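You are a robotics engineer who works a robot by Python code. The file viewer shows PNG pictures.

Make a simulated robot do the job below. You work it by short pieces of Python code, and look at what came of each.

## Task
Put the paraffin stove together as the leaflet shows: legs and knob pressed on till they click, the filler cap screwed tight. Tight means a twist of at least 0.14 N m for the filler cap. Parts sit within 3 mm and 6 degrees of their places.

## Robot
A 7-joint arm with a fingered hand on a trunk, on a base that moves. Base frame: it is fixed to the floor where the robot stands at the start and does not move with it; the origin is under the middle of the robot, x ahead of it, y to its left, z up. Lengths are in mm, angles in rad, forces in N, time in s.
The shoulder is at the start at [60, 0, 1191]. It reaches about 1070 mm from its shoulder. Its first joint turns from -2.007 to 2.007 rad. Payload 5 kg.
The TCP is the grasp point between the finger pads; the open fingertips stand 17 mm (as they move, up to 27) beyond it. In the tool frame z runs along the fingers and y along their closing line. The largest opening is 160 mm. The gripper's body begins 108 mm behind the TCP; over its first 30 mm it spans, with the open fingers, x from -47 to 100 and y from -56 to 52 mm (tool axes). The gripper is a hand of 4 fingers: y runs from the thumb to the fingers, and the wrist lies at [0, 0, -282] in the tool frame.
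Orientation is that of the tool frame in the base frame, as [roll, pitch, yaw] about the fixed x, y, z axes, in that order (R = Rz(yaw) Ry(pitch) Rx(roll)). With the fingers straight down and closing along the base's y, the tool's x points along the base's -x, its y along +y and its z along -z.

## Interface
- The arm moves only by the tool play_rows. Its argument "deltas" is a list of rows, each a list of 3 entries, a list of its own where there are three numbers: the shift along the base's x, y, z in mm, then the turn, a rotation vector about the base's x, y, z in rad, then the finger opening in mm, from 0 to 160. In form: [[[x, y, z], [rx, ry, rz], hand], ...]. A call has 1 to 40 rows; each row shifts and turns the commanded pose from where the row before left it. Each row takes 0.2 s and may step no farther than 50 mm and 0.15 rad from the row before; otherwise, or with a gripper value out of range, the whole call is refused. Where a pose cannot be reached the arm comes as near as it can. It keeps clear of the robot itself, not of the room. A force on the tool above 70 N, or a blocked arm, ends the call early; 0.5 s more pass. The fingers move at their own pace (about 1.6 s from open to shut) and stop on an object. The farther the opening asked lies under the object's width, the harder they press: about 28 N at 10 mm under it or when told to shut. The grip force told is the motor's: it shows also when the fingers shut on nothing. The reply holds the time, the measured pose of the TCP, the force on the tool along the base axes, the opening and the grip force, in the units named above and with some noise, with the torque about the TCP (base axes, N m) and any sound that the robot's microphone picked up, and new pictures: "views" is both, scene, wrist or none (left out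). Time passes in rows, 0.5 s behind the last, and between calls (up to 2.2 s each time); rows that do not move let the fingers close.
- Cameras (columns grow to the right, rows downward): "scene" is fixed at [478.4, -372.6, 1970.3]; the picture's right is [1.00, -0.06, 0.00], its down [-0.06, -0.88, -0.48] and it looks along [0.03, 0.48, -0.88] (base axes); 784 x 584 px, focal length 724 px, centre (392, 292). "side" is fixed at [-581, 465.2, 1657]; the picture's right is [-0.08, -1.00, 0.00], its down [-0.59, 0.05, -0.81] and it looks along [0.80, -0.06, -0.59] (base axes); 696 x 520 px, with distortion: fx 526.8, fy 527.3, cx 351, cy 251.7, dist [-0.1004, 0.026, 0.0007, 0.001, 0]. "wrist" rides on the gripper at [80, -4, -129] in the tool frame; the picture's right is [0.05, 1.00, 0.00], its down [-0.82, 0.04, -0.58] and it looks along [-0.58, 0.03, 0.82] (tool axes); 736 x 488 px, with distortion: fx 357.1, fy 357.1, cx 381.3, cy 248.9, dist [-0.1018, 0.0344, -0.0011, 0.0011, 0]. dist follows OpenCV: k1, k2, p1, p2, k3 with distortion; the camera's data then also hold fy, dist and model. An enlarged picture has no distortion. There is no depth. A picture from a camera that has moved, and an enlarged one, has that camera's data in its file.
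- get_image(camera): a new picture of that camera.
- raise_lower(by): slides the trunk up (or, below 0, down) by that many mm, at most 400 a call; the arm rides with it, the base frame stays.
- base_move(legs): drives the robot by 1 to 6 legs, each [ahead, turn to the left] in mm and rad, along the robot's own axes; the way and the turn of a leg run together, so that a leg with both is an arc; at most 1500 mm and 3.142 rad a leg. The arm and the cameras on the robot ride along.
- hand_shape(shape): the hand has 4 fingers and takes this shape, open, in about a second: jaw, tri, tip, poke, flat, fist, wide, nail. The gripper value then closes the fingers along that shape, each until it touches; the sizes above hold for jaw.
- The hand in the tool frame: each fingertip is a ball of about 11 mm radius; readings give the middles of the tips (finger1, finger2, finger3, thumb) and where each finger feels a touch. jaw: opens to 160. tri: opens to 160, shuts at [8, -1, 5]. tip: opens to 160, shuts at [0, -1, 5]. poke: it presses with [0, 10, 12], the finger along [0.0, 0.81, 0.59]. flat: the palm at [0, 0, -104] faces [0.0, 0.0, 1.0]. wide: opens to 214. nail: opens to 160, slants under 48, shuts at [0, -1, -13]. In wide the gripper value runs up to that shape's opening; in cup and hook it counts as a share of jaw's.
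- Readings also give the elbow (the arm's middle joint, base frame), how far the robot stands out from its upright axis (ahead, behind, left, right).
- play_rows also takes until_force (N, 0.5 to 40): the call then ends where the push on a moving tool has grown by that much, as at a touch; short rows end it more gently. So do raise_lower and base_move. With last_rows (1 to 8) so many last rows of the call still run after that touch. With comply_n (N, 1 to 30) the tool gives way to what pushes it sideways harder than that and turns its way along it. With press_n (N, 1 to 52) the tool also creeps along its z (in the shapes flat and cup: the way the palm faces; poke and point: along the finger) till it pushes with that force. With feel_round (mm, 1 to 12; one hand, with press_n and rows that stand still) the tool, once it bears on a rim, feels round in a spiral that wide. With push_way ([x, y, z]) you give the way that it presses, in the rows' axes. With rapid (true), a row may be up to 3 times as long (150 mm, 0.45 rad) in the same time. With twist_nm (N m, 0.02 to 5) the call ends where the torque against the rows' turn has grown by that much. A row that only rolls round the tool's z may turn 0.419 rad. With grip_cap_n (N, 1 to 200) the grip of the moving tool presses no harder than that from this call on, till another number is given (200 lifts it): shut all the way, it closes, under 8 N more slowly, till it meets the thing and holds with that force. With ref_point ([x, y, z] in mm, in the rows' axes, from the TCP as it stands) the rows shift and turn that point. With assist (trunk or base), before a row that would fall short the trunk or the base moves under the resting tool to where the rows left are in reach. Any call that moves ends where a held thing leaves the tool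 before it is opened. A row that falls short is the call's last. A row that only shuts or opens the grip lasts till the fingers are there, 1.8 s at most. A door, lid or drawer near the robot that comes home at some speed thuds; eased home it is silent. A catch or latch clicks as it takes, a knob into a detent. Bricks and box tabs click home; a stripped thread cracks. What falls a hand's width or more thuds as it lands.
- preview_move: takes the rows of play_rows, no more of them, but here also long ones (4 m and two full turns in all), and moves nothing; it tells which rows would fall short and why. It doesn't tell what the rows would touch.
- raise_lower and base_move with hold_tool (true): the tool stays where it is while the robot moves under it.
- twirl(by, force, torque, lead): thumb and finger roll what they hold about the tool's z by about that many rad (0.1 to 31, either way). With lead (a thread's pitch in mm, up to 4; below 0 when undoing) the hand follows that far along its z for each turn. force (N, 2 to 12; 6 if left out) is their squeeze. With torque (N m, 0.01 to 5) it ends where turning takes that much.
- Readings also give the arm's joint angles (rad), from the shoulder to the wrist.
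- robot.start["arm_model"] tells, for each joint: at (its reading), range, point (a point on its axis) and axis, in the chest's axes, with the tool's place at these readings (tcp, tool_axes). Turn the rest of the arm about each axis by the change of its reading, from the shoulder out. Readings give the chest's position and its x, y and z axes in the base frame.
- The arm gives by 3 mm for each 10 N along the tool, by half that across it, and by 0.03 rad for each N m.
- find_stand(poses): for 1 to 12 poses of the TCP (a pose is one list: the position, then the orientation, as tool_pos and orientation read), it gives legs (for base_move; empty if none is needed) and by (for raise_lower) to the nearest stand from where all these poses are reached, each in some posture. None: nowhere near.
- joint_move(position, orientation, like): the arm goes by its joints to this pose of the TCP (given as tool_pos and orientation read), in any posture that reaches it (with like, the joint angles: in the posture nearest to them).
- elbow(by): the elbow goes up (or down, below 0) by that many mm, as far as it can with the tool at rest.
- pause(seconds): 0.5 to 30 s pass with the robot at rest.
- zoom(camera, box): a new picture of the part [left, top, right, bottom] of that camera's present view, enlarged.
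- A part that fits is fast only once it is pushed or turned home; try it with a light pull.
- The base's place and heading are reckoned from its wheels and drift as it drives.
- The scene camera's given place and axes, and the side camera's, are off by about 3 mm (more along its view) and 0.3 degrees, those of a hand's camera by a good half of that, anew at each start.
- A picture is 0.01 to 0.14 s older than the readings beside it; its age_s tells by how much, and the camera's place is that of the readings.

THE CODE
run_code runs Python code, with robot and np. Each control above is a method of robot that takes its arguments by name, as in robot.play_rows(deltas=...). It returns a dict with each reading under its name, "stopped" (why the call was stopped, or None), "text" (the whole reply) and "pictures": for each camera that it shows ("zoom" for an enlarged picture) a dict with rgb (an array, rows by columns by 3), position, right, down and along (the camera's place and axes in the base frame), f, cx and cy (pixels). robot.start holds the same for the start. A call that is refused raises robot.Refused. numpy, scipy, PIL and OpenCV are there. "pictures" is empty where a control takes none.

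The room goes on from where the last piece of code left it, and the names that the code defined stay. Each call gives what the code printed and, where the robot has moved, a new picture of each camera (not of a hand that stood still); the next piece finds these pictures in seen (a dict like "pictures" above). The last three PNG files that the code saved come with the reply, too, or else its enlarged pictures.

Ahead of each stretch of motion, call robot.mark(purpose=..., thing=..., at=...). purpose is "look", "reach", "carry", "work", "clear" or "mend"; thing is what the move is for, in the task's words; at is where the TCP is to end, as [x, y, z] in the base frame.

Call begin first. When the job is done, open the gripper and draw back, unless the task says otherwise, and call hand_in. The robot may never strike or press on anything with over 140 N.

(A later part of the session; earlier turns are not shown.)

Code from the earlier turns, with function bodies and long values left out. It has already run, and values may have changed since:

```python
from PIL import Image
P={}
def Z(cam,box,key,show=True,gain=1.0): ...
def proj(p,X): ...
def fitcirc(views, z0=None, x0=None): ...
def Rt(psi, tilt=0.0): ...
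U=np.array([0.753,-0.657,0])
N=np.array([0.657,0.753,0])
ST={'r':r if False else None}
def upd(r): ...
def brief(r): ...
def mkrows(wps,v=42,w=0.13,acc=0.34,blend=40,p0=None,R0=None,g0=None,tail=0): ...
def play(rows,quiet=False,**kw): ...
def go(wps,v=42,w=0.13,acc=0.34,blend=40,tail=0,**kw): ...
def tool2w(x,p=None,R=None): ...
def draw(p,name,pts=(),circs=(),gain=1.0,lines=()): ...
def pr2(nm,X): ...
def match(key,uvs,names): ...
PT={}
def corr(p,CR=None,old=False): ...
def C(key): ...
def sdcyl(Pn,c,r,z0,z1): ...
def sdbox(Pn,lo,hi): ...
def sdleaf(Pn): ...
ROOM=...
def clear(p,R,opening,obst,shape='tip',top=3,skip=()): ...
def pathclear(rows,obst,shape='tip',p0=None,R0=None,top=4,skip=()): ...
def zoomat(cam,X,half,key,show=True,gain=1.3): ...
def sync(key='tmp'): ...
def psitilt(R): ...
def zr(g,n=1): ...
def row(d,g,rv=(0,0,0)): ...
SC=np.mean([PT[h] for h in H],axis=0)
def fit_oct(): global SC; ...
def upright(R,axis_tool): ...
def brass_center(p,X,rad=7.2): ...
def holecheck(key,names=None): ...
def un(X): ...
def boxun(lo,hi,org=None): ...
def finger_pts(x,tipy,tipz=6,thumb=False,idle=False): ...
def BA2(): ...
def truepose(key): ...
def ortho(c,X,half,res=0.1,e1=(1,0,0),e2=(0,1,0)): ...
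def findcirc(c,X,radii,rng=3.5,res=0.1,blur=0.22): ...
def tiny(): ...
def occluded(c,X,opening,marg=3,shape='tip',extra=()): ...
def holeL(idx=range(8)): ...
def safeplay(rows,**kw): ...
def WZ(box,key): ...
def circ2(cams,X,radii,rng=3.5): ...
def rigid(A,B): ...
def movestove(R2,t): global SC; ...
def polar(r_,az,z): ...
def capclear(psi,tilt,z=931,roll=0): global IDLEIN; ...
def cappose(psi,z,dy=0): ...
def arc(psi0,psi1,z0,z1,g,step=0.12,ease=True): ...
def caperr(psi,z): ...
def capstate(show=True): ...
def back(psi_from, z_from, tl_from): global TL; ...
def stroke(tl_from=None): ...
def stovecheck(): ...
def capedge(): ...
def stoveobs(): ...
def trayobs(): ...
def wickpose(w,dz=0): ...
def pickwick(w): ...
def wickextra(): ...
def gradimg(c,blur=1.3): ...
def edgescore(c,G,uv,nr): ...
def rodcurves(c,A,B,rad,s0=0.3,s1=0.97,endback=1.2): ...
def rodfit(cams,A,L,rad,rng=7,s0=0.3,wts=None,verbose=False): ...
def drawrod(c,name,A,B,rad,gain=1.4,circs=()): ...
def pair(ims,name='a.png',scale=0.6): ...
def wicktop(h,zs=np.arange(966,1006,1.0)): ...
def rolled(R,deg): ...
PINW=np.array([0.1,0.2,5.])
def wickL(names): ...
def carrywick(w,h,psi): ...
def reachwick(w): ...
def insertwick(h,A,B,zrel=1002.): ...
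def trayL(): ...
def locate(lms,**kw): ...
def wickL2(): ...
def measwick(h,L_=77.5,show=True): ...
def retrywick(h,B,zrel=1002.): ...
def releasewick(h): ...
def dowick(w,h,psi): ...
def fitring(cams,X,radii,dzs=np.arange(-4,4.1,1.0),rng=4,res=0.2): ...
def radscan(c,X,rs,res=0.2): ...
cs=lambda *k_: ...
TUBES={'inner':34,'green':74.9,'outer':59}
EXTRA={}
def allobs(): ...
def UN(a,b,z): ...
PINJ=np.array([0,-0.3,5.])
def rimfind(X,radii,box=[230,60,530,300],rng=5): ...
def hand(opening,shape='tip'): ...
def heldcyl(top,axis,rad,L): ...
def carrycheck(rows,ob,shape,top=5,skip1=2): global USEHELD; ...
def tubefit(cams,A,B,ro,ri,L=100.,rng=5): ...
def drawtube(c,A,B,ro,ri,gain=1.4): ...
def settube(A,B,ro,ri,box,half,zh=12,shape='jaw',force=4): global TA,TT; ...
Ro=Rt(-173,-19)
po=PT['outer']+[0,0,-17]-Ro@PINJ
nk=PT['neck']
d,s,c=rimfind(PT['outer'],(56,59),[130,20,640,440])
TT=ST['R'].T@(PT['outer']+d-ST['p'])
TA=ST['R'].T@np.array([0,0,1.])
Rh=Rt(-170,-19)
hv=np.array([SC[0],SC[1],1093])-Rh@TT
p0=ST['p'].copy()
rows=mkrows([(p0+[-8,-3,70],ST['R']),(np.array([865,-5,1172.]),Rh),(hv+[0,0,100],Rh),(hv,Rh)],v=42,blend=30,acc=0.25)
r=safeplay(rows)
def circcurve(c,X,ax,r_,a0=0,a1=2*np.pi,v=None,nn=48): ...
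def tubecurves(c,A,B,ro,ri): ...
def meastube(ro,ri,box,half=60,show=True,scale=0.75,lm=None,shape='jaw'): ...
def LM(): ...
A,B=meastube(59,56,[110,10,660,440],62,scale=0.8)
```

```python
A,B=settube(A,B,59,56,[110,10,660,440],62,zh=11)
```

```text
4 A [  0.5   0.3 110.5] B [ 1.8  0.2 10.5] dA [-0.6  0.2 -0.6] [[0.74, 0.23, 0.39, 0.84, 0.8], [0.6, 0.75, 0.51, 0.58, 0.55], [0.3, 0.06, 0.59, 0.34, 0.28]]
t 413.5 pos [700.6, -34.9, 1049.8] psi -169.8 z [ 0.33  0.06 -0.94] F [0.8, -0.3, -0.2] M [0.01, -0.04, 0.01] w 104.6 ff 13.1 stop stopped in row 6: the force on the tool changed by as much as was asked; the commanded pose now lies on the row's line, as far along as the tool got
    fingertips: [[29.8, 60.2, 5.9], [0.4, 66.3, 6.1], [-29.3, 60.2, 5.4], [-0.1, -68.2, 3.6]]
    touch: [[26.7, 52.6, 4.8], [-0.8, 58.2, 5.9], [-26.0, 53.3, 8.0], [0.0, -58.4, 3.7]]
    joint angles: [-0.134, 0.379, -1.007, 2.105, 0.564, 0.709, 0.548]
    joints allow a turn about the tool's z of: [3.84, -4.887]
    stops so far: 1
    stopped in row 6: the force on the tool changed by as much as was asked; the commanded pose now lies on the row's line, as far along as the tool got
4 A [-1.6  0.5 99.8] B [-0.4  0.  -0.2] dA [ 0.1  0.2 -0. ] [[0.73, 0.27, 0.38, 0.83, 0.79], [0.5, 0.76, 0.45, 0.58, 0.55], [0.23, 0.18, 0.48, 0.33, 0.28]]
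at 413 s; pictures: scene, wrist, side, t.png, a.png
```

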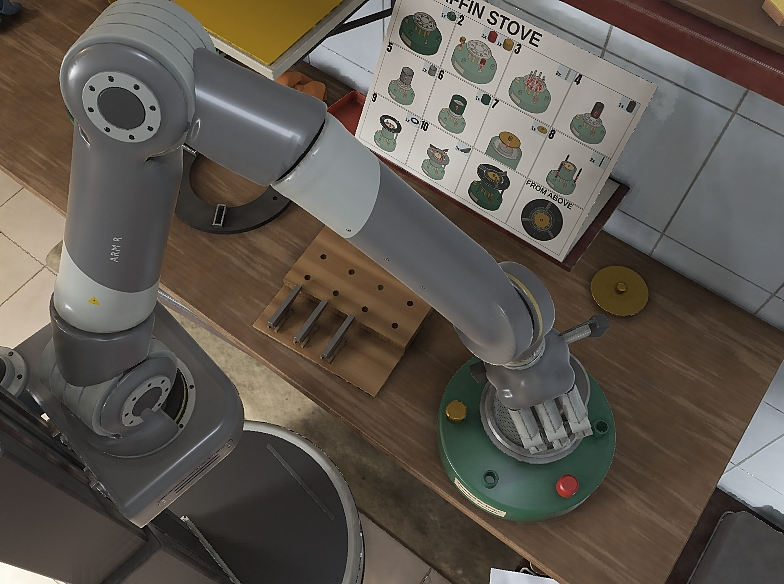

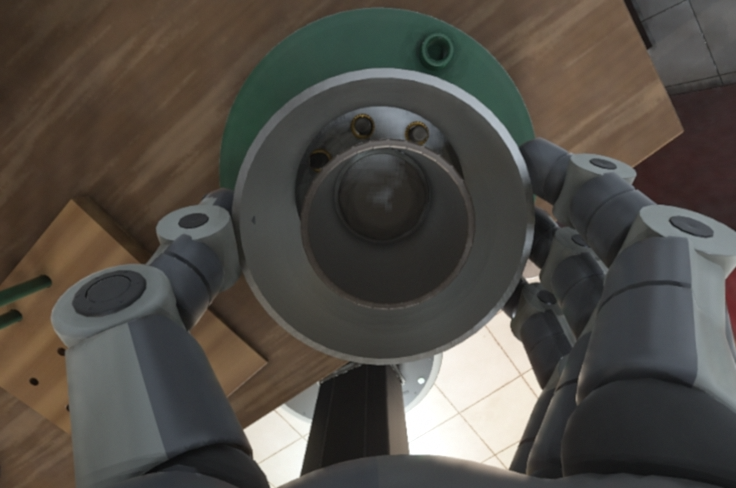

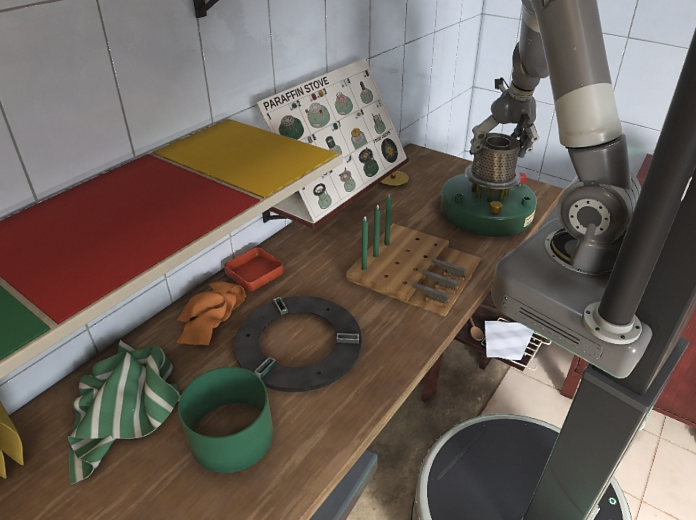

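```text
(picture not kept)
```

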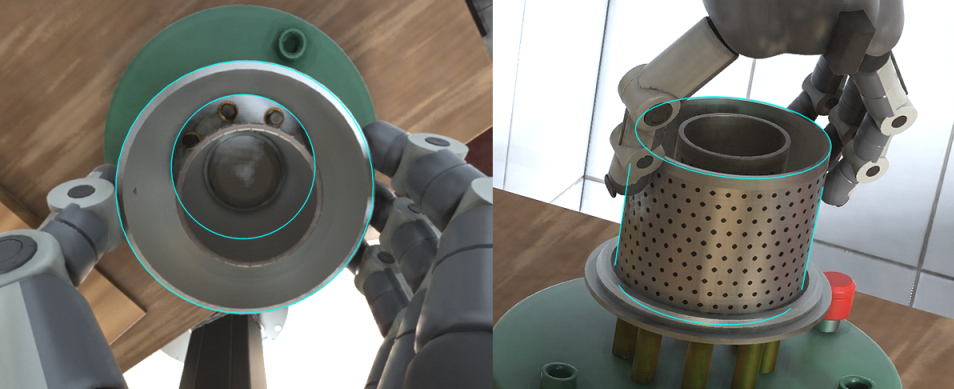

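```python
robot.mark(purpose='clear',thing='outer burner tube',at=[float(SC[0]),float(SC[1]),1110.])
r=play(zr(140,1),quiet=True); HELD=None; EXTRA['outerS']=(SC,59,964,1065)
Rg=Rt(-105,-15); pg=PT['green']+[0,0,-14]-Rg@PINJ; p0=ST['p'].copy()
rows=mkrows([(p0+[-3,0,75],ST['R'],150),(UN(330,425,1110),Rt(-150,-8),160),(UN(-60,400,1050),Rt(-120,-8),160),(pg+[0,0,60]-N*10,Rg,160)],v=48,blend=70,acc=0.3)
pc_=pathclear(rows,allobs(),shape='jaw',top=40); print(len(rows),pc_[:4],[x for x in pc_ if x[3] in('shelf','high')][:3])
robot.mark(purpose='reach',thing='green casing',at=[float(x) for x in pg])
r=safeplay(rows)
r=upd(robot.hand_shape(shape='wide')); ST['g']=214; brief(r); print(r['elbow'])
sync(); ST['dpose']=np.zeros(6); d,s,c=rimfind(PT['green'],(71.9,74.9),[100,0,680,400]); print(ST['p']-pg,d,s)
q=zoomat('side',ST['p']+[0,0,60],110,'d7',gain=1.3)
```

```text
26 [(7.4, 0, 'th', 'outerS'), (8.2, 0, 'f2', 'outerS'), (12.2, 0, 'f1', 'outerS'), (15.7, 0, 'f3', 'outerS')] [(29.3, 22, 'cam', 'shelf'), (58.3, 25, 'palm', 'shelf'), (84.6, 22, 'wrist', 'shelf')]
t 420.8 pos [-12.2, 630.8, 994.0] psi -105.0 z [ 0.07  0.25 -0.97] F [-0.5, 0.5, 0.4] M [-0.01, -0.01, 0.0] w 157.9 ff 0.1 stop None
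    fingertips: [[30.1, 89.8, 6.6], [0.3, 90.3, 6.1], [-30.1, 89.9, 5.5], [-0.3, -93.4, 3.9]]
    joint angles: [-1.262, 0.709, -0.091, 1.477, -0.354, 0.869, 2.016]
    joints allow a turn about the tool's z of: [1.745, -5.411]
    stops so far: 1
t 421.7 pos [-12.2, 630.5, 994.0] psi -105.0 z [ 0.07  0.25 -0.97] F [0.1, 0.3, -0.2] M [-0.07, 0.0, -0.01] w 213.6 ff 0.0 stop None
    fingertips: [[30.2, 118.0, -11.0], [0.3, 117.9, -11.4], [-29.6, 118.4, -11.1], [-0.6, -118.4, -14.7]]
    joint angles: [-1.262, 0.707, -0.091, 1.478, -0.354, 0.866, 2.016]
    stops so far: 1
[65.0, 229.3, 1462.0]
[-8.83 -6.65 64.7 ] [-0.2 -0.2  0. ] 0.6207705736160278
at 422 s; pictures: scene, wrist, side, d7.png
```

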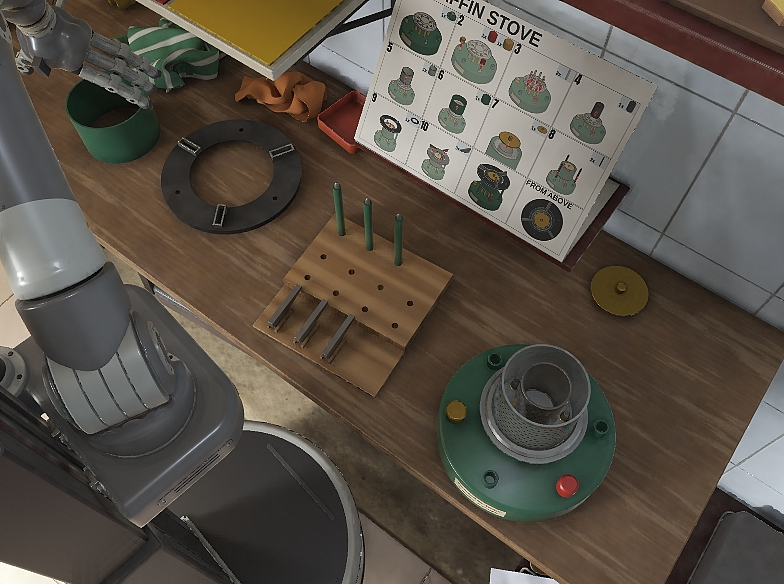

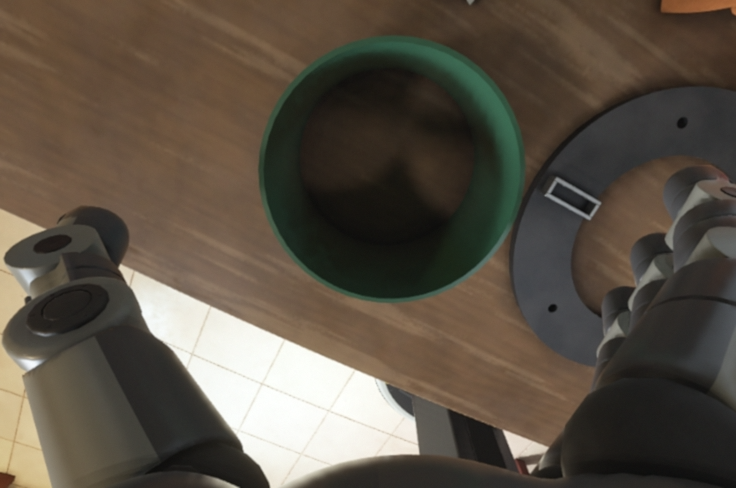

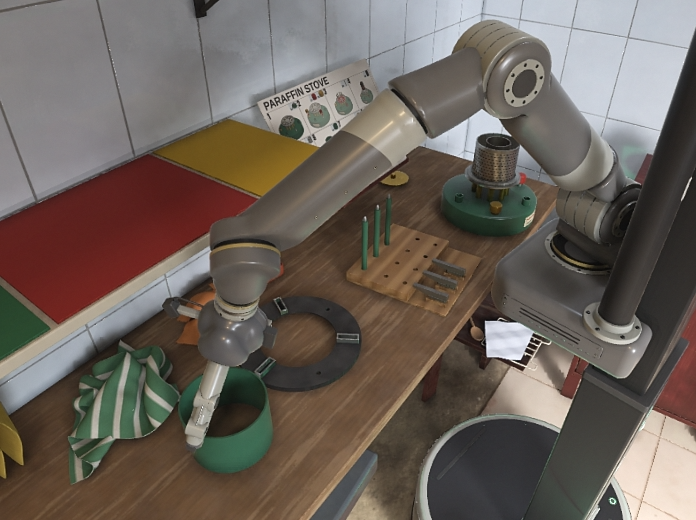

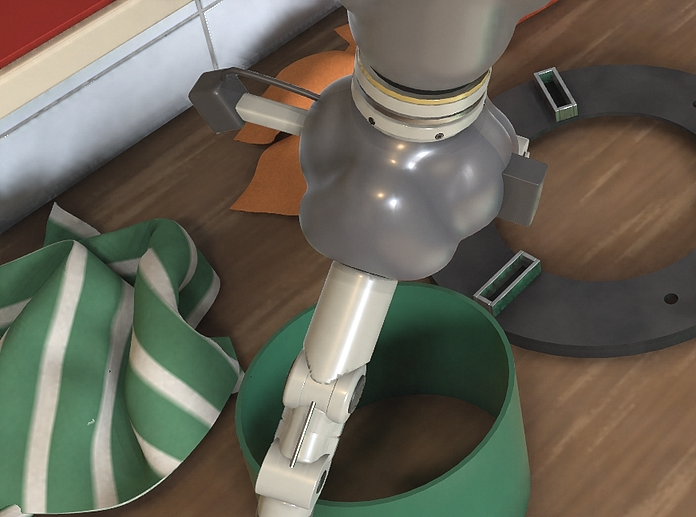

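```python
rows=mkrows([(pg+d+[0,0,26],Rg,172)],v=10,acc=0.5)
r=play(rows+zr(172,1)); sync(); d,s,c=rimfind(PT['green'],(71.9,74.9),[60,0,720,440]); print(ST['p']-pg,d,s)
Z('wrist',[60,110,300,330],'wa',show=False); Z('wrist',[520,110,736,330],'wb',show=False)
pair([np.clip(P[k_]['rgb']*1.5,0,255).astype(np.uint8) for k_ in('wa','wb')],scale=0.7)
```

```text
t 423.8 pos [-2.3, 637.9, 953.7] psi -105.4 z [ 0.07  0.25 -0.97] F [-0.6, -0.1, -0.3] M [0.0, 0.02, -0.02] w 172.4 ff 0.0 stop None
    fingertips: [[30.6, 97.5, 2.0], [0.1, 98.7, 1.7], [-29.5, 95.8, 3.1], [0.4, -98.2, 1.1]]
    joint angles: [-1.244, 0.773, -0.093, 1.475, -0.33, 0.794, 2.037]
    joints allow a turn about the tool's z of: [1.745, -5.411]
    stops so far: 1
[ 0.02  0.42 23.88] [-0.6 -0.4  0. ] 0.8204602599143982
at 424 s; pictures: scene, wrist, side, a.png
```

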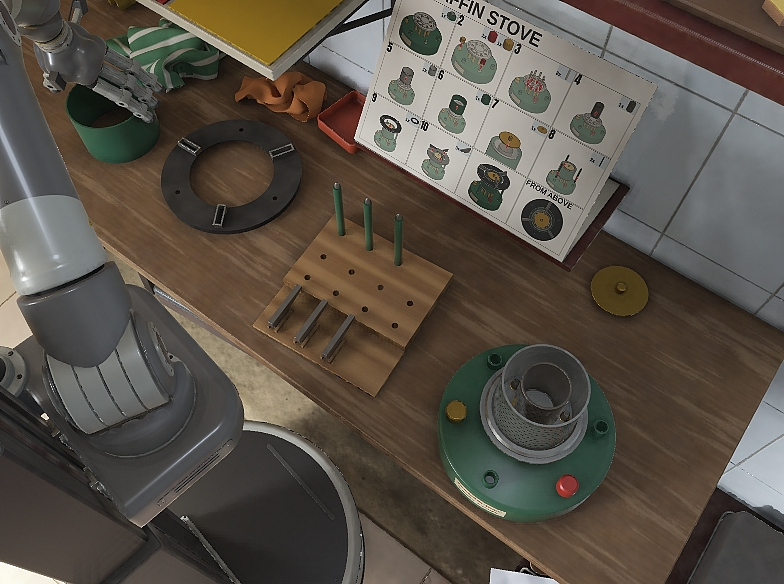

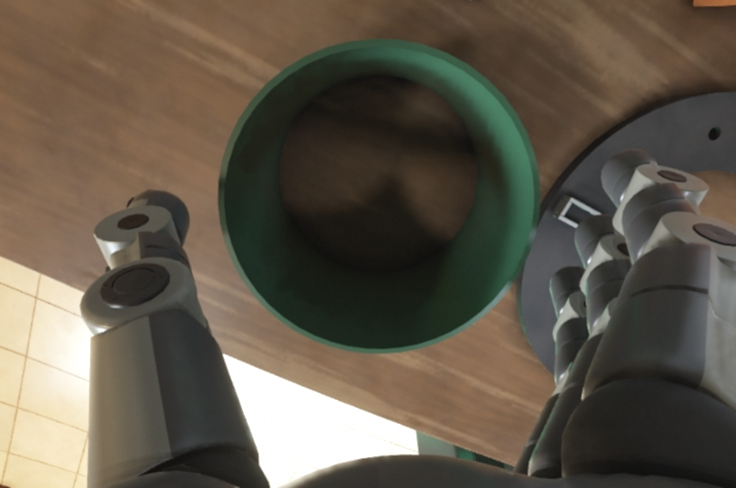

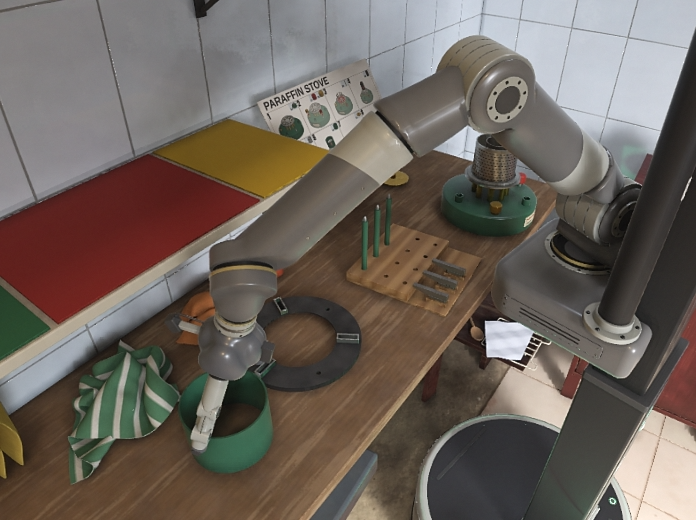

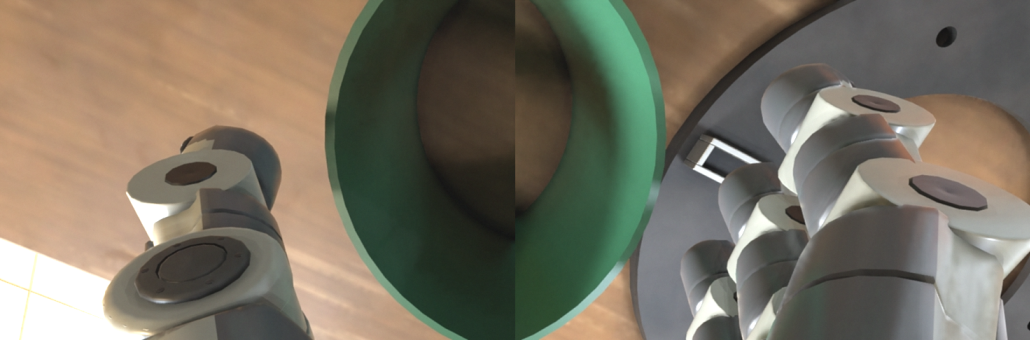

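```python
rows=mkrows([(pg+d+[0,0,2],Rg,170)],v=9,acc=0.6)
r=play(rows+zr(170,1)+zr(132,2),grip_cap_n=22)
sync(); ST['dpose']=np.zeros(6); d,s,c=rimfind(PT['green'],(71.9,74.9),[60,0,720,440]); print(ST['p']-pg,d,s)
TT=ST['R'].T@(PT['green']+d-ST['p']); TA=ST['R'].T@np.array([0,0,1.]); print(TT); tiny()
```

```text
t 426.4 pos [-4.7, 636.5, 934.1] psi -104.9 z [ 0.07  0.25 -0.97] F [-0.6, -0.3, -1.0] M [-0.01, -0.13, -0.03] w 142.3 ff 18.1 stop None
    mean force: [-0.13, -0.17, -0.07]
    fingertips: [[30.4, 77.9, 6.8], [0.6, 83.4, 6.3], [-29.5, 77.2, 5.7], [-0.4, -86.8, 4.2]]
    touch: [[26.0, 70.4, 3.2], [0.6, 73.3, 3.8], [-27.1, 67.4, 7.4], [-1.1, -76.3, -7.7]]
    joint angles: [-1.246, 0.803, -0.093, 1.482, -0.321, 0.749, 2.049]
    joints allow a turn about the tool's z of: [1.745, -5.411]
    stops so far: 1
[-0.52 -0.64  2.41] [-0.8 -1.   0. ] 0.6417502164840698
[ 2.57 -0.46 -6.31]
at 426 s; pictures: scene, wrist, side, t.png
```

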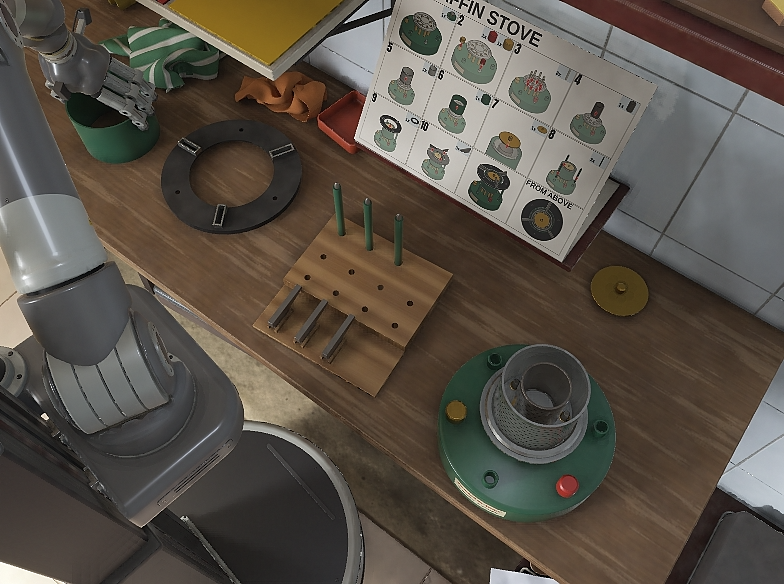

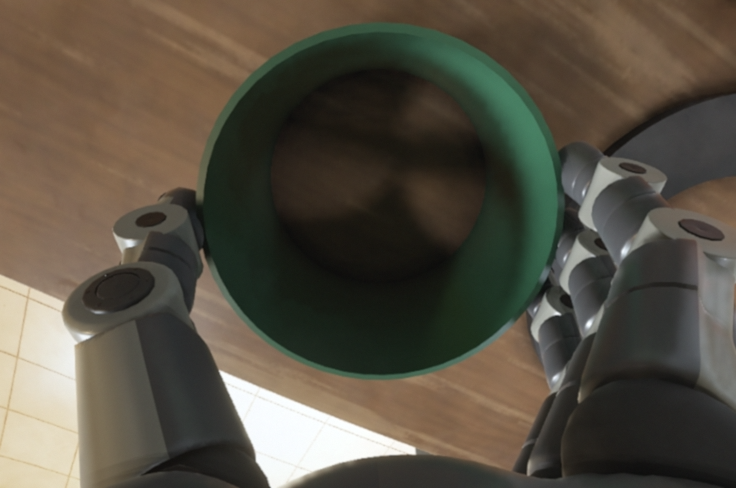

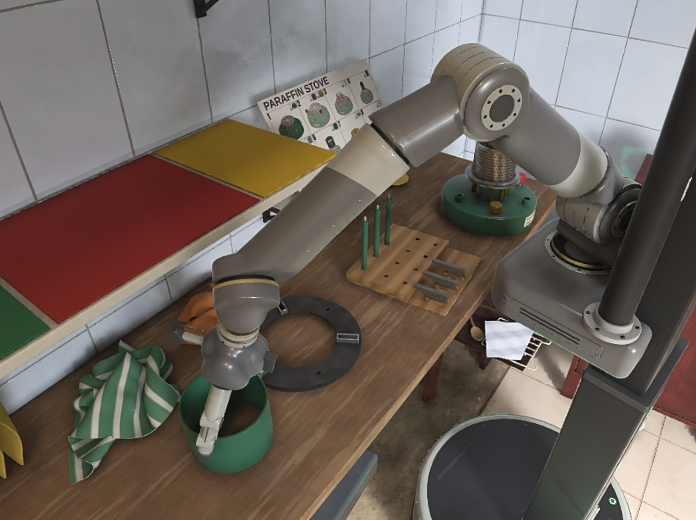

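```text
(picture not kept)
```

```python
robot.mark(purpose='carry',thing='green casing',at=[float(SC[0]),float(SC[1]),1058.])
r=go([(ST['p']+[-2,-8,40],ST['R'])],v=16,acc=0.4)
sync(); A=tool2w(TT); B=tool2w(TT-100*TA)
cw=WZ([60,0,720,440],'w11'); zoomat('side',(A+B)/2,90,'d7',show=False); zoomat('scene',(A+B)/2,90,'s12',show=False); cams=[cw,C('d7'),C('s12')]
A2,B2,s=tubefit(cams,A,B,74.9,71.9); print(A2-A,B2-B,s.tolist()); pair([drawtube(c,A2,B2,74.9,71.9)[:486,60:-60] for c in cams[:2]],scale=0.6)
```

```text
t 427.9 pos [-5.5, 628.3, 972.9] psi -104.9 z [ 0.07  0.25 -0.97] F [0.4, -0.8, -1.4] M [-0.02, 0.02, 0.0] w 139.9 ff 21.7 stop None
    fingertips: [[30.2, 75.9, 7.0], [-0.8, 80.1, 7.7], [-30.2, 74.8, 7.4], [-0.4, -86.8, 4.2]]
    touch: [[26.7, 68.4, 4.0], [1.4, 72.6, 6.7], [-28.0, 68.0, 8.0], [-0.7, -76.9, -7.9]]
    joint angles: [-1.257, 0.726, -0.098, 1.504, -0.332, 0.812, 2.023]
    joints allow a turn about the tool's z of: [1.745, -5.411]
    stops so far: 1
[-0.89 -0.05 -0.01] [-0.5   0.54 -0.  ] [[0.75, 0.88, 0.89, 0.69, 0.69], [0.62, 0.77, 0.77, 0.49, 0.48], [0.82, 0.43, 0.79, 0.32, 0.43]]
at 428 s; pictures: scene, wrist, side, a.png
```

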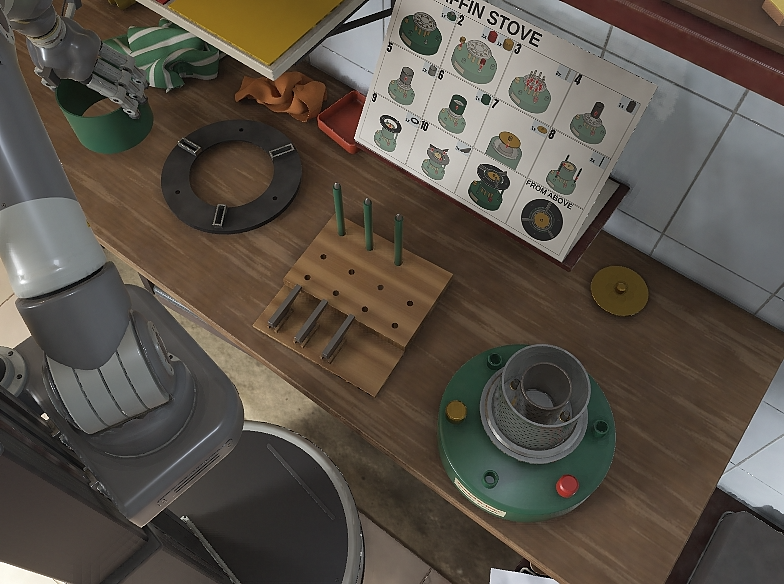

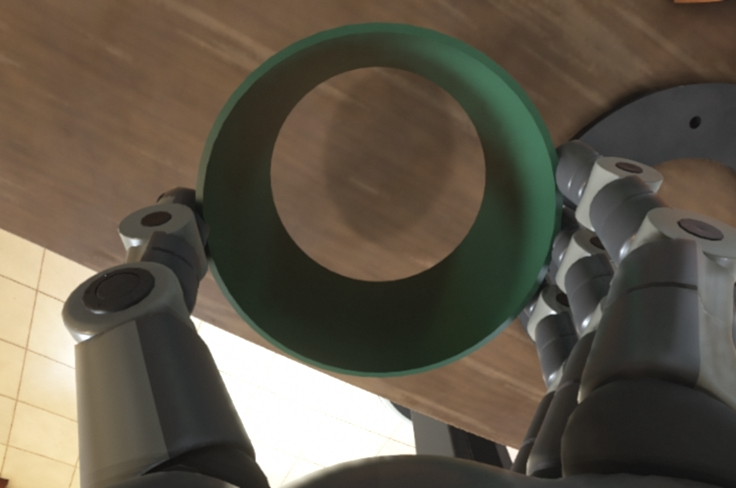

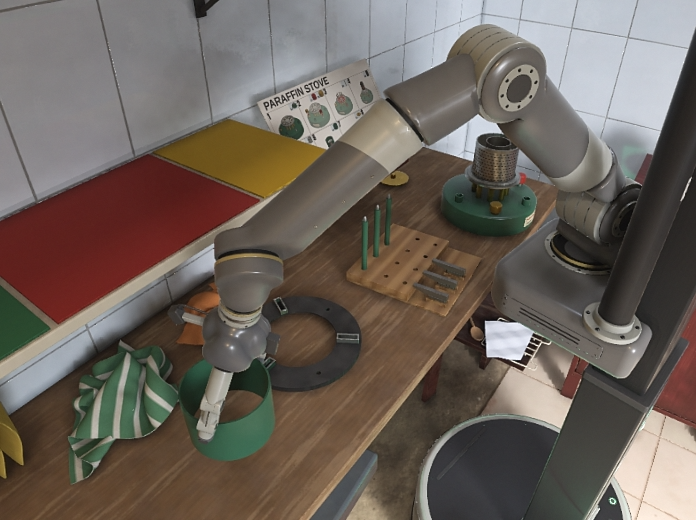

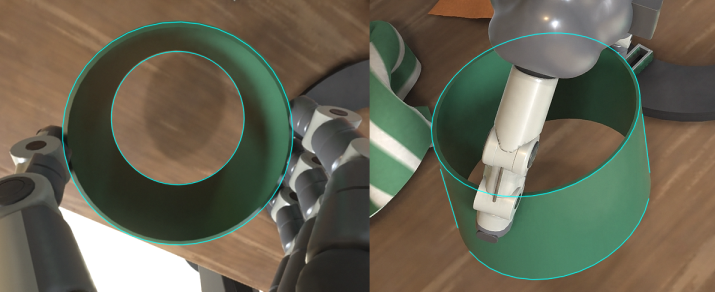

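```python
TT=ST['R'].T@(A2-ST['p']); TA=ST['R'].T@(A2-B2)/100; HELD=heldcyl(TT,TA,74.9,100); del TUBES['green']
Rh=upright(Rt(-180,-15),TA); hv=np.array([SC[0],SC[1],1092])-Rh@TT
rows=mkrows([(UN(-200,425,1030),Rt(-115,-15)),(UN(130,450,1150),Rt(-142,-15)),(UN(380,445,1192),Rt(-170,-15)),(hv+[0,0,104],Rh),(hv,Rh)],v=45,blend=38,acc=0.25)
pc_=carrycheck(rows,allobs(),'jaw',top=60,skip1=0); print(len(rows),pc_[:3],[x for x in pc_ if x[3] in('high','shelf','leg0','leg1','leg2')][:4])
r=safeplay(rows)
def LM():
    L={k_:v for k_,v in wickL2().items() if k_[0]=='s'}; L['in']=(SC+[0.2,-0.4,100],(31,34)); L['out']=(SC+[0,0,100],(56,59)); L['knob']=(PT['knobtop'],(10.5,)); L['cap']=(nk*[1,1,0]+[0,0,933.2],(13.75,)); return L
if r: A,B=meastube(74.9,71.9,[60,0,720,440],70,scale=0.8)
```

```text
29 [(9.8, 25, 'held', 'outerS'), (15.0, 28, 'th', 'outerS'), (15.5, 28, 'f2', 'outerS')] [(34.7, 13, 'held', 'leg0'), (36.6, 3, 'cam', 'shelf'), (49.9, 14, 'held', 'leg1'), (63.3, 16, 'held', 'leg2')]
t 434.6 pos [704.0, -36.7, 1083.6] psi -179.9 z [ 0.25 -0.   -0.97] F [0.2, 0.6, -2.1] M [0.0, 0.0, 0.01] w 138.9 ff 18.6 stop None
    fingertips: [[29.2, 74.1, 6.5], [-0.8, 80.1, 7.7], [-30.0, 74.2, 7.0], [0.7, -88.6, 3.7]]
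    touch: [[26.8, 68.1, 3.4], [-0.2, 72.5, 6.2], [-28.4, 65.5, 8.1], [-1.2, -77.4, -6.9]]
    joint angles: [0.33, 0.239, -0.426, 1.991, -0.038, 0.796, 1.211]
    joints allow a turn about the tool's z of: [3.665, -4.538]
    stops so far: 1
2 A [  2.1   1.  126.4] B [ 2.2  0.9 26.4] dA [ 0.3  0.8 -0.5] [[0.72, 0.26, 0.26, 0.66, 0.64], [0.79, 0.82, 0.66, 0.56, 0.62], [0.74, 0.24, 0.69, 0.37, 0.33]]
at 435 s; pictures: scene, wrist, side, t.png, a.png
```

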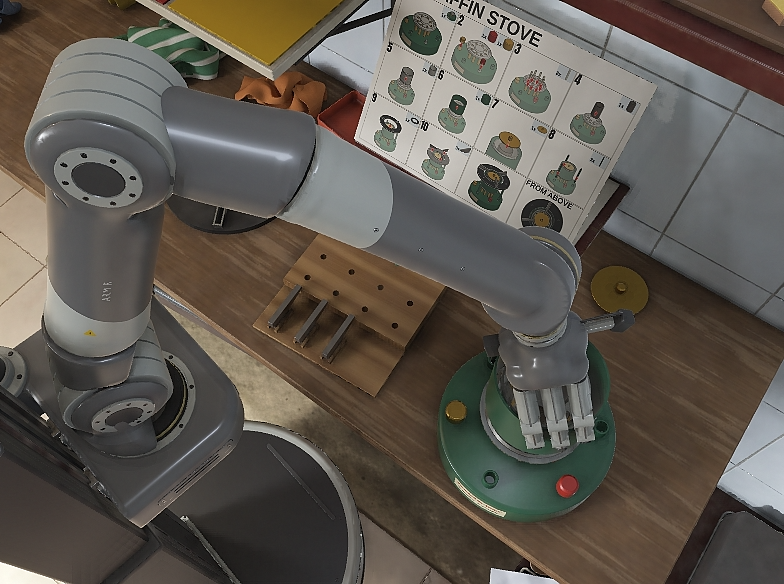

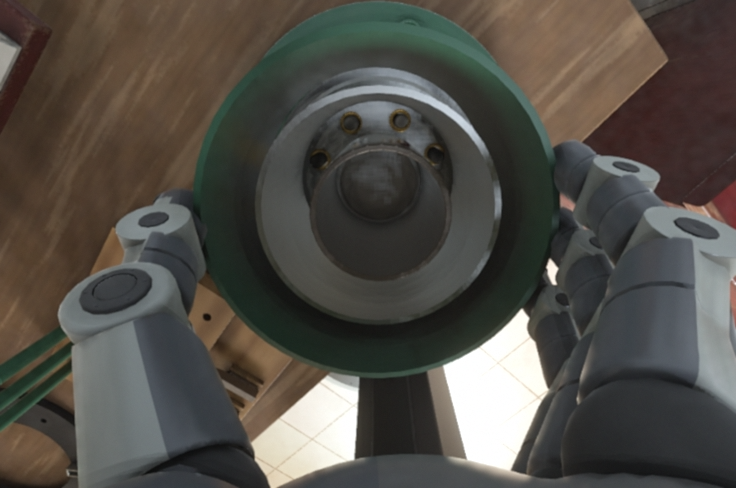

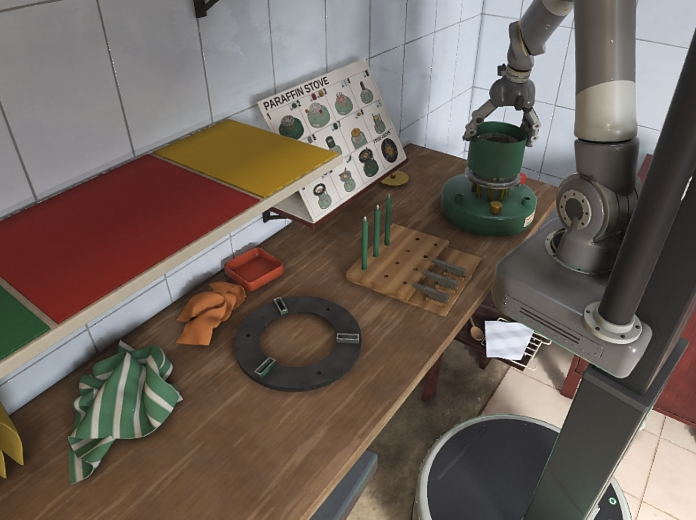

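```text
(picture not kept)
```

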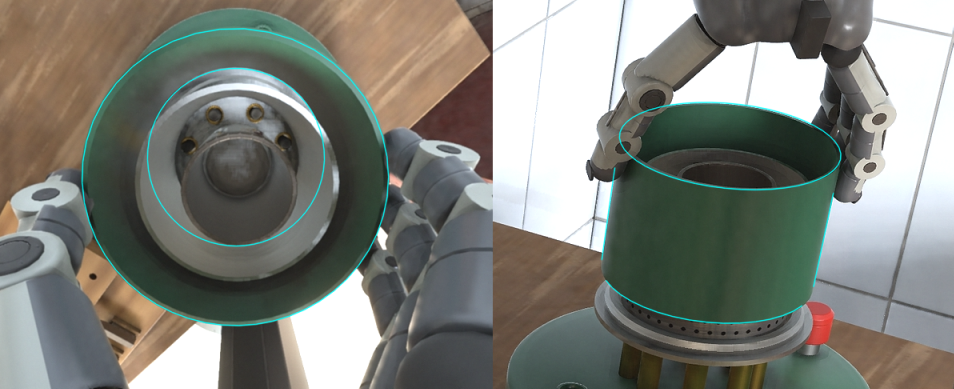

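```python
A,B=settube(A,B,74.9,71.9,[60,0,720,440],70,zh=11)
```

```text
2 A [  0.7   0.5 111.9] B [ 1.   0.6 11.9] dA [ 0.1  0.2 -0.1] [[0.73, 0.26, 0.24, 0.66, 0.63], [0.69, 0.82, 0.75, 0.54, 0.58], [0.67, 0.31, 0.65, 0.38, 0.36]]
t 437.6 pos [700.7, -37.2, 1058.4] psi -179.9 z [ 0.25 -0.   -0.97] F [0.0, 0.2, -1.4] M [-0.05, 0.03, 0.0] w 138.9 ff 19.4 stop stopped in row 7: the force on the tool changed by as much as was asked; the commanded pose now lies on the row's line, as far along as the tool got
    fingertips: [[29.2, 74.1, 6.5], [-0.8, 80.1, 7.7], [-30.0, 74.2, 7.0], [0.7, -88.6, 3.7]]
    touch: [[26.8, 68.0, 3.1], [-0.8, 71.6, 7.0], [-28.4, 66.7, 7.7], [-0.7, -77.9, -7.6]]
    joint angles: [0.344, 0.272, -0.415, 2.026, 0.016, 0.719, 1.203]
    joints allow a turn about the tool's z of: [3.665, -4.887]
    stops so far: 1
    stopped in row 7: the force on the tool changed by as much as was asked; the commanded pose now lies on the row's line, as far along as the tool got
2 A [-0.5 -0.3 99.5] B [-0.4 -0.5 -0.5] dA [-0.3 -0.1 -0.8] [[0.67, 0.15, 0.11, 0.54, 0.61], [0.65, 0.79, 0.51, 0.53, 0.61], [0.73, 0.3, 0.67, 0.39, 0.4]]
at 438 s; pictures: scene, wrist, side, t.png, a.png
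```

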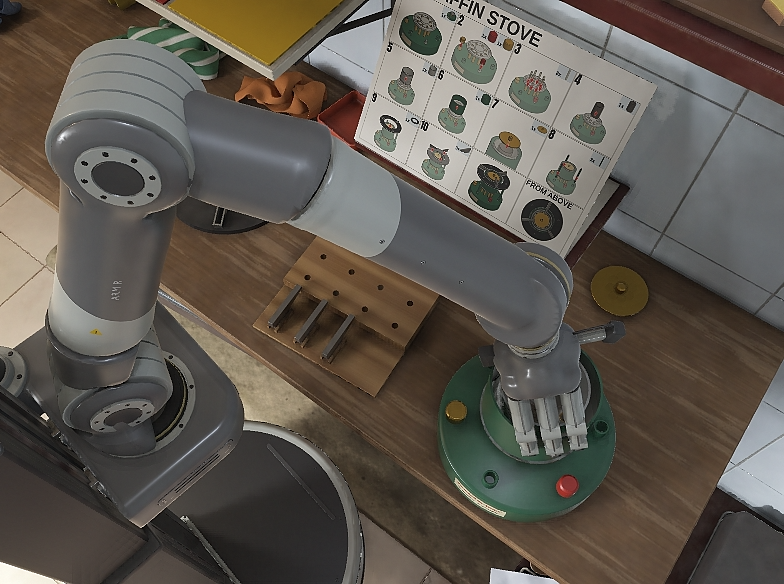

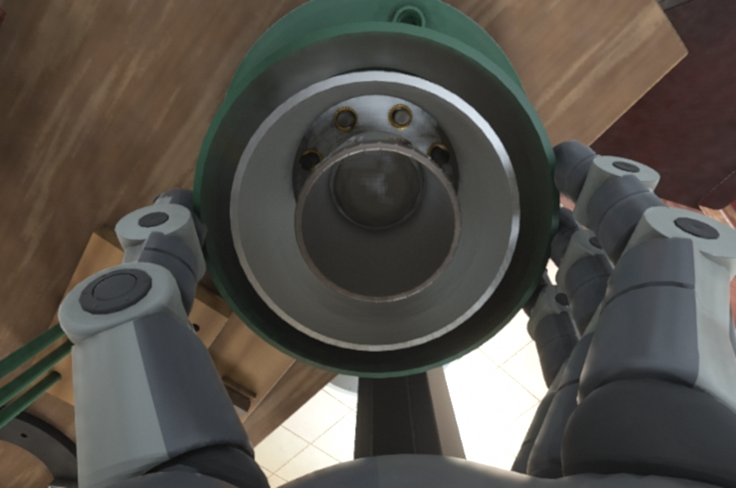

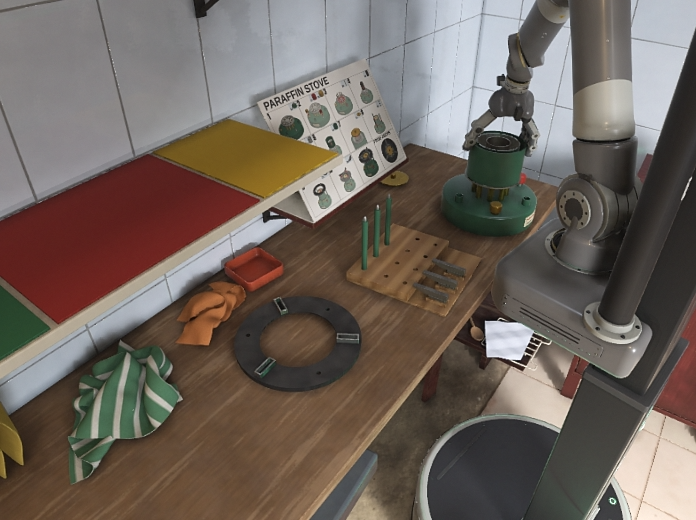

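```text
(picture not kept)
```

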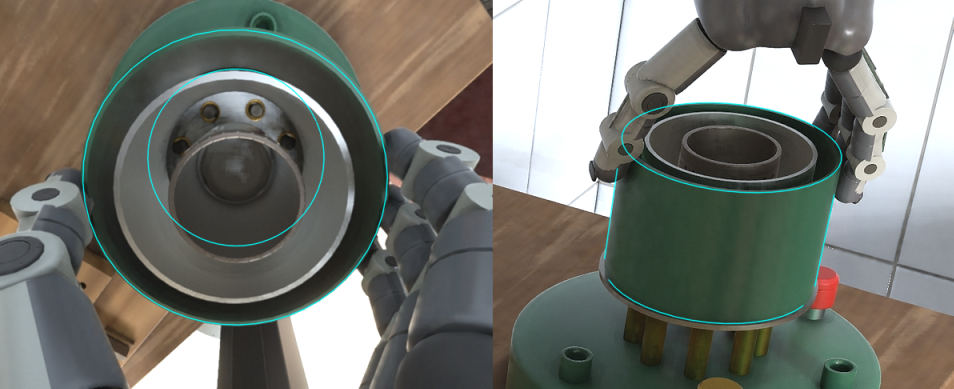

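```python
zoomat('scene',PT['spr'],45,'sS',show=False); zoomat('side',PT['spr']-[0,0,10],22,'dS',show=False)
v,e=fitcirc([(C('sF'),[(84,140),(180,61),(308,175),(210,255)]),(C('dF'),[(272,378),(180,422),(95,402),(220,335)])],x0=[916,214,850,51]); print(v,e)
X,e,sc=fitring(cs('sS','dS'),v[:3],(v[3],),rng=2); print('disk',X,e,sc,radscan(C('sS'),X,np.arange(48,54,0.25)))
Xk,e,sc=fitring(cs('sS','dS'),PT['spr'],(6,),rng=2,res=0.1); print('knob',Xk,e,sc,radscan(C('sS'),Xk,np.arange(4,10,0.25)),PT['spr'])
ims=[]
for k_ in ('dS','sS'):
    draw(C(k_),'a.png',circs=[(X,v[3]),(Xk,6),(Xk-[0,0,2],8),(X,8),(X*[1,1,0]+[0,0,840],30.5)],gain=1.5); ims.append(np.array(Image.open('a.png')))
pair(ims,scale=0.9)
```

```text
[915.23 214.89 850.9   50.12] 0.04975466364655892
disk [915.43 214.73 850.94] [0.34, 0.34] [0.95, 0.62] [(50.0, 0.95), (52.25, 0.41), (53.25, 0.34)]
knob [915.57 214.67 865.08] [0.06, 0.06] [0.7, 0.44] [(6.0, 0.7), (7.5, 0.4), (8.5, 0.37)] [915.34 214.57 864.11]
at 438 s; pictures: a.png
```

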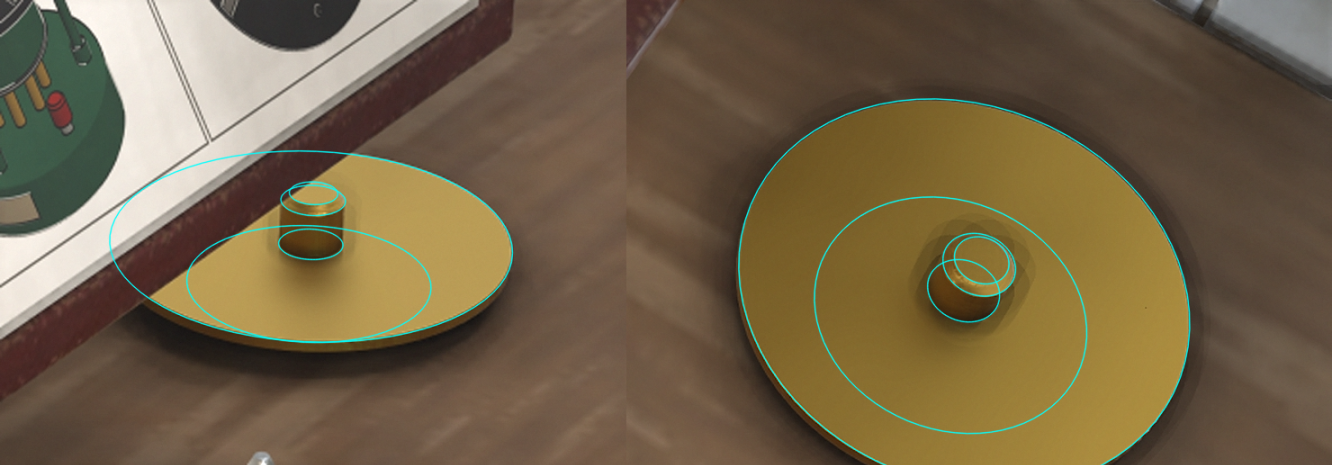

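```python
PT['spr']=Xk; SPD=X.copy(); EXTRA.pop('spr'); EXTRA['casingS']=(SC,74.9,964,1065); HELD=None
SH=np.array([125.2+60*0.7645,-70.3+60*0.6447,1192.])
def forearm(p,R):
    Wp=p-282*R[:,2]; d=Wp-SH; L=np.linalg.norm(d); h=np.sqrt(max(392**2-(L/2)**2,0)); upv=np.array([0,0,1.])-d*d[2]/L**2; upv/=np.linalg.norm(upv)
    E=SH+d/2+h*upv; Pn=np.array([Wp+(E-Wp)*s for s in np.linspace(0,1,10)])
    return L,min((float((f(Pn)-70).min()),k_) for k_,f in ROOM.items())
ob=allobs(); res=[]
for psi in range(-200,-100,8):
    for tilt in (-24,-18,-12,-8):
        R=Rt(psi,tilt); p=np.array([Xk[0],Xk[1],866.])-R@PINW; L,fa=forearm(p,R)
        if L>765: continue
        c=min(clear(p+[0,0,dz],R,30,ob,top=1,skip=('table',))[0] for dz in (0,25,50,75,100,130))
        res.append((c[0],psi,tilt,round(L),c[1:],round(fa[0]),fa[1]))
for x in sorted(res,reverse=True)[:8]: print(x)
tiny()
```

```text
(12.7, -104, -24, 731, ('f1', 'wall'), 93, 'leaf')
(10.0, -104, -18, 742, ('f1', 'wall'), 74, 'leaf')
(7.7, -104, -12, 755, ('f1', 'wall'), 52, 'leaf')
(6.8, -112, -24, 717, ('th', 'ledge'), 82, 'leaf')
(6.1, -104, -8, 765, ('th', 'ledge'), 37, 'leaf')
(4.9, -112, -18, 732, ('th', 'ledge'), 66, 'leaf')
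(2.9, -112, -12, 748, ('th', 'ledge'), 48, 'leaf')
(1.6, -112, -8, 760, ('th', 'ledge'), 35, 'leaf')
at 438 s; pictures: t.png
```

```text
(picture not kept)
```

```python
res=[]
for psi in range(-160,-96,6):
    for tilt in (-18,-14,-10):
        R=Rt(psi,tilt); p=np.array([Xk[0],Xk[1],866.])-R@PINW; L,fa=forearm(p,R)
        if L>768: continue
        c=min(clear(p+[0,0,dz]+U*du-N*dn,R,30,ob,top=1,skip=('table',))[0]+(dz,) for dz,du,dn in ((0,0,0),(18,0,0),(30,10,5),(50,28,14),(75,35,20),(100,35,30),(130,35,40)))
        res.append((c[0],psi,tilt,round(L),c[1:],round(fa[0]),fa[1]))
for x in sorted(res,reverse=True)[:8]: print(x)
tiny()
```

```text
(14.5, -112, -18, 732, ('th', 'ledge', 18), 66, 'leaf')
(13.8, -106, -18, 740, ('f1', 'wall', 0), 72, 'leaf')
(12.5, -112, -14, 742, ('th', 'ledge', 18), 54, 'leaf')
(12.2, -106, -14, 749, ('f1', 'wall', 0), 59, 'leaf')
(11.3, -118, -18, 724, ('th', 'ledge', 18), 59, 'leaf')
(10.7, -106, -10, 758, ('f1', 'wall', 0), 44, 'leaf')
(10.7, -112, -10, 754, ('th', 'ledge', 18), 42, 'leaf')
(9.7, -118, -14, 737, ('th', 'ledge', 18), 49, 'leaf')
at 438 s; pictures: t.png
```

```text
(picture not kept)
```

```python
robot.mark(purpose='clear',thing='green casing',at=[float(SC[0]),float(SC[1]),1115.])
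r=play(zr(178,1),quiet=True)
Rs_=Rt(-111,-12); ps=np.array([Xk[0],Xk[1],866.])-Rs_@PINW; p0=ST['p'].copy()
rows=mkrows([(p0+[0,0,62],ST['R'],178),(UN(600,600,1105),Rt(-135,-13),165),(UN(605,680,1030),Rs_,160)],v=42,blend=45,acc=0.3)
print(len(rows),pathclear(rows,allobs(),shape='jaw',top=4))
robot.mark(purpose='reach',thing='flame spreader',at=[float(x) for x in ps])
r=safeplay(rows,quiet=True)
r=upd(robot.hand_shape(shape='tip')); ST['g']=160; sync()
rows=mkrows([(ps+U*50-N*45+[0,0,105],Rs_,40),(ps+U*30-N*15+[0,0,52],Rs_,30),(ps+U*6-N*3+[0,0,24],Rs_,30)],v=15,blend=15,acc=0.4)
ob=allobs(); print(len(rows),pathclear([[a,b,max(g,160-16*i)] for i,(a,b,g) in enumerate(rows)],ob,top=4))
rows=[[a,b,30] for a,b,g in rows]
r=safeplay(rows); sync(); ST['dpose']=np.zeros(6)
d,s,c=rimfind(SPD,(50,),[200,60,560,330]); d2,s2=findcirc(c,Xk,(6,),rng=4); print(ST['p']-ps,d,s,d2,s2)
zoomat('side',SC+[0,0,50],70,'d7',show=False); zoomat('scene',SC+[0,0,50],90,'s12',show=False)
for ro,ri in ((34,31),(59,56),(74.9,71.9)): print(ro,fitring(cs('d7','s12'),SC+[0,0,100],(ri,ro),rng=2)[0]-SC)
tiny()
```

```text
14 [(4.4, 0, 'th', 'casingS'), (12.1, 0, 'f2', 'casingS'), (15.8, 0, 'f3', 'casingS'), (17.2, 0, 'f1', 'casingS')]
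14 [(14.4, 13, 'th', 'ledge'), (24.1, 13, 'f1', 'wall'), (26.5, 13, 'th', 'leaf'), (28.7, 13, 'cam', 'wall')]
t 446.3 pos [917.4, 206.2, 891.7] psi -111.1 z [ 0.08  0.19 -0.98] F [-0.4, 0.6, -0.2] M [-0.01, 0.0, -0.02] w 29.6 ff 0.0 stop None
    fingertips: [[29.8, 124.7, -14.4], [0.2, 23.5, 5.6], [-29.6, 123.9, -13.7], [-0.3, -27.3, 4.2]]
    joint angles: [0.424, 1.199, -0.07, 0.801, -0.065, 1.216, 0.161]
    joints allow a turn about the tool's z of: [3.142, -3.491]
    stops so far: 1
[ 2.04 -5.17 22.21] [-0.6 -0.2  0. ] 0.7374172210693359 [-1.  -0.2  0. ] 0.6059457063674927
34 [-0.12 -0.9  99.81]
59 [-0.86  0.2  99.73]
74.9 [-1.01 -0.33 99.59]
at 446 s; pictures: scene, wrist, side, t.png
```

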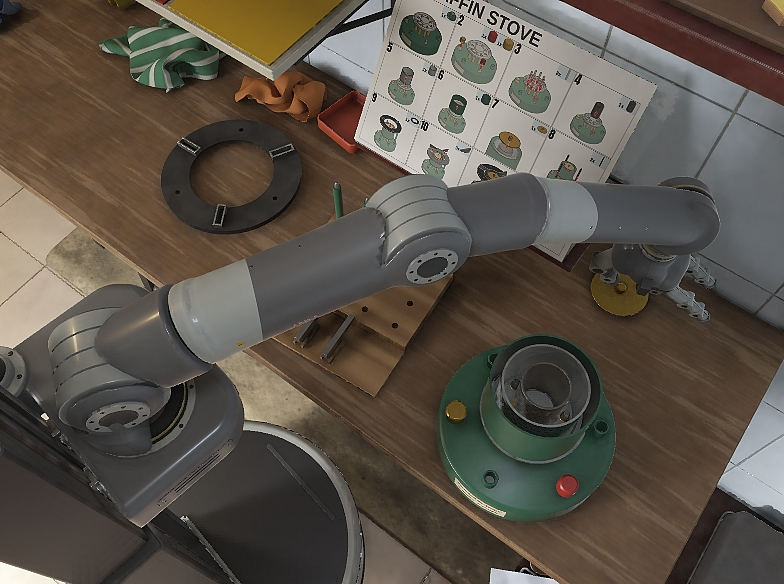

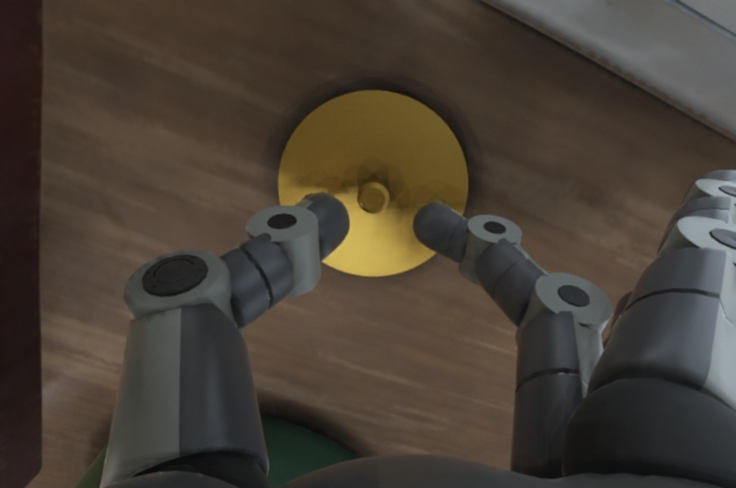

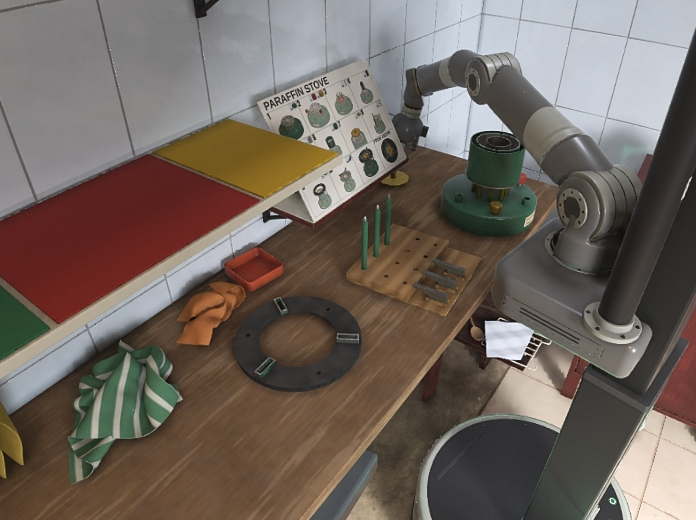

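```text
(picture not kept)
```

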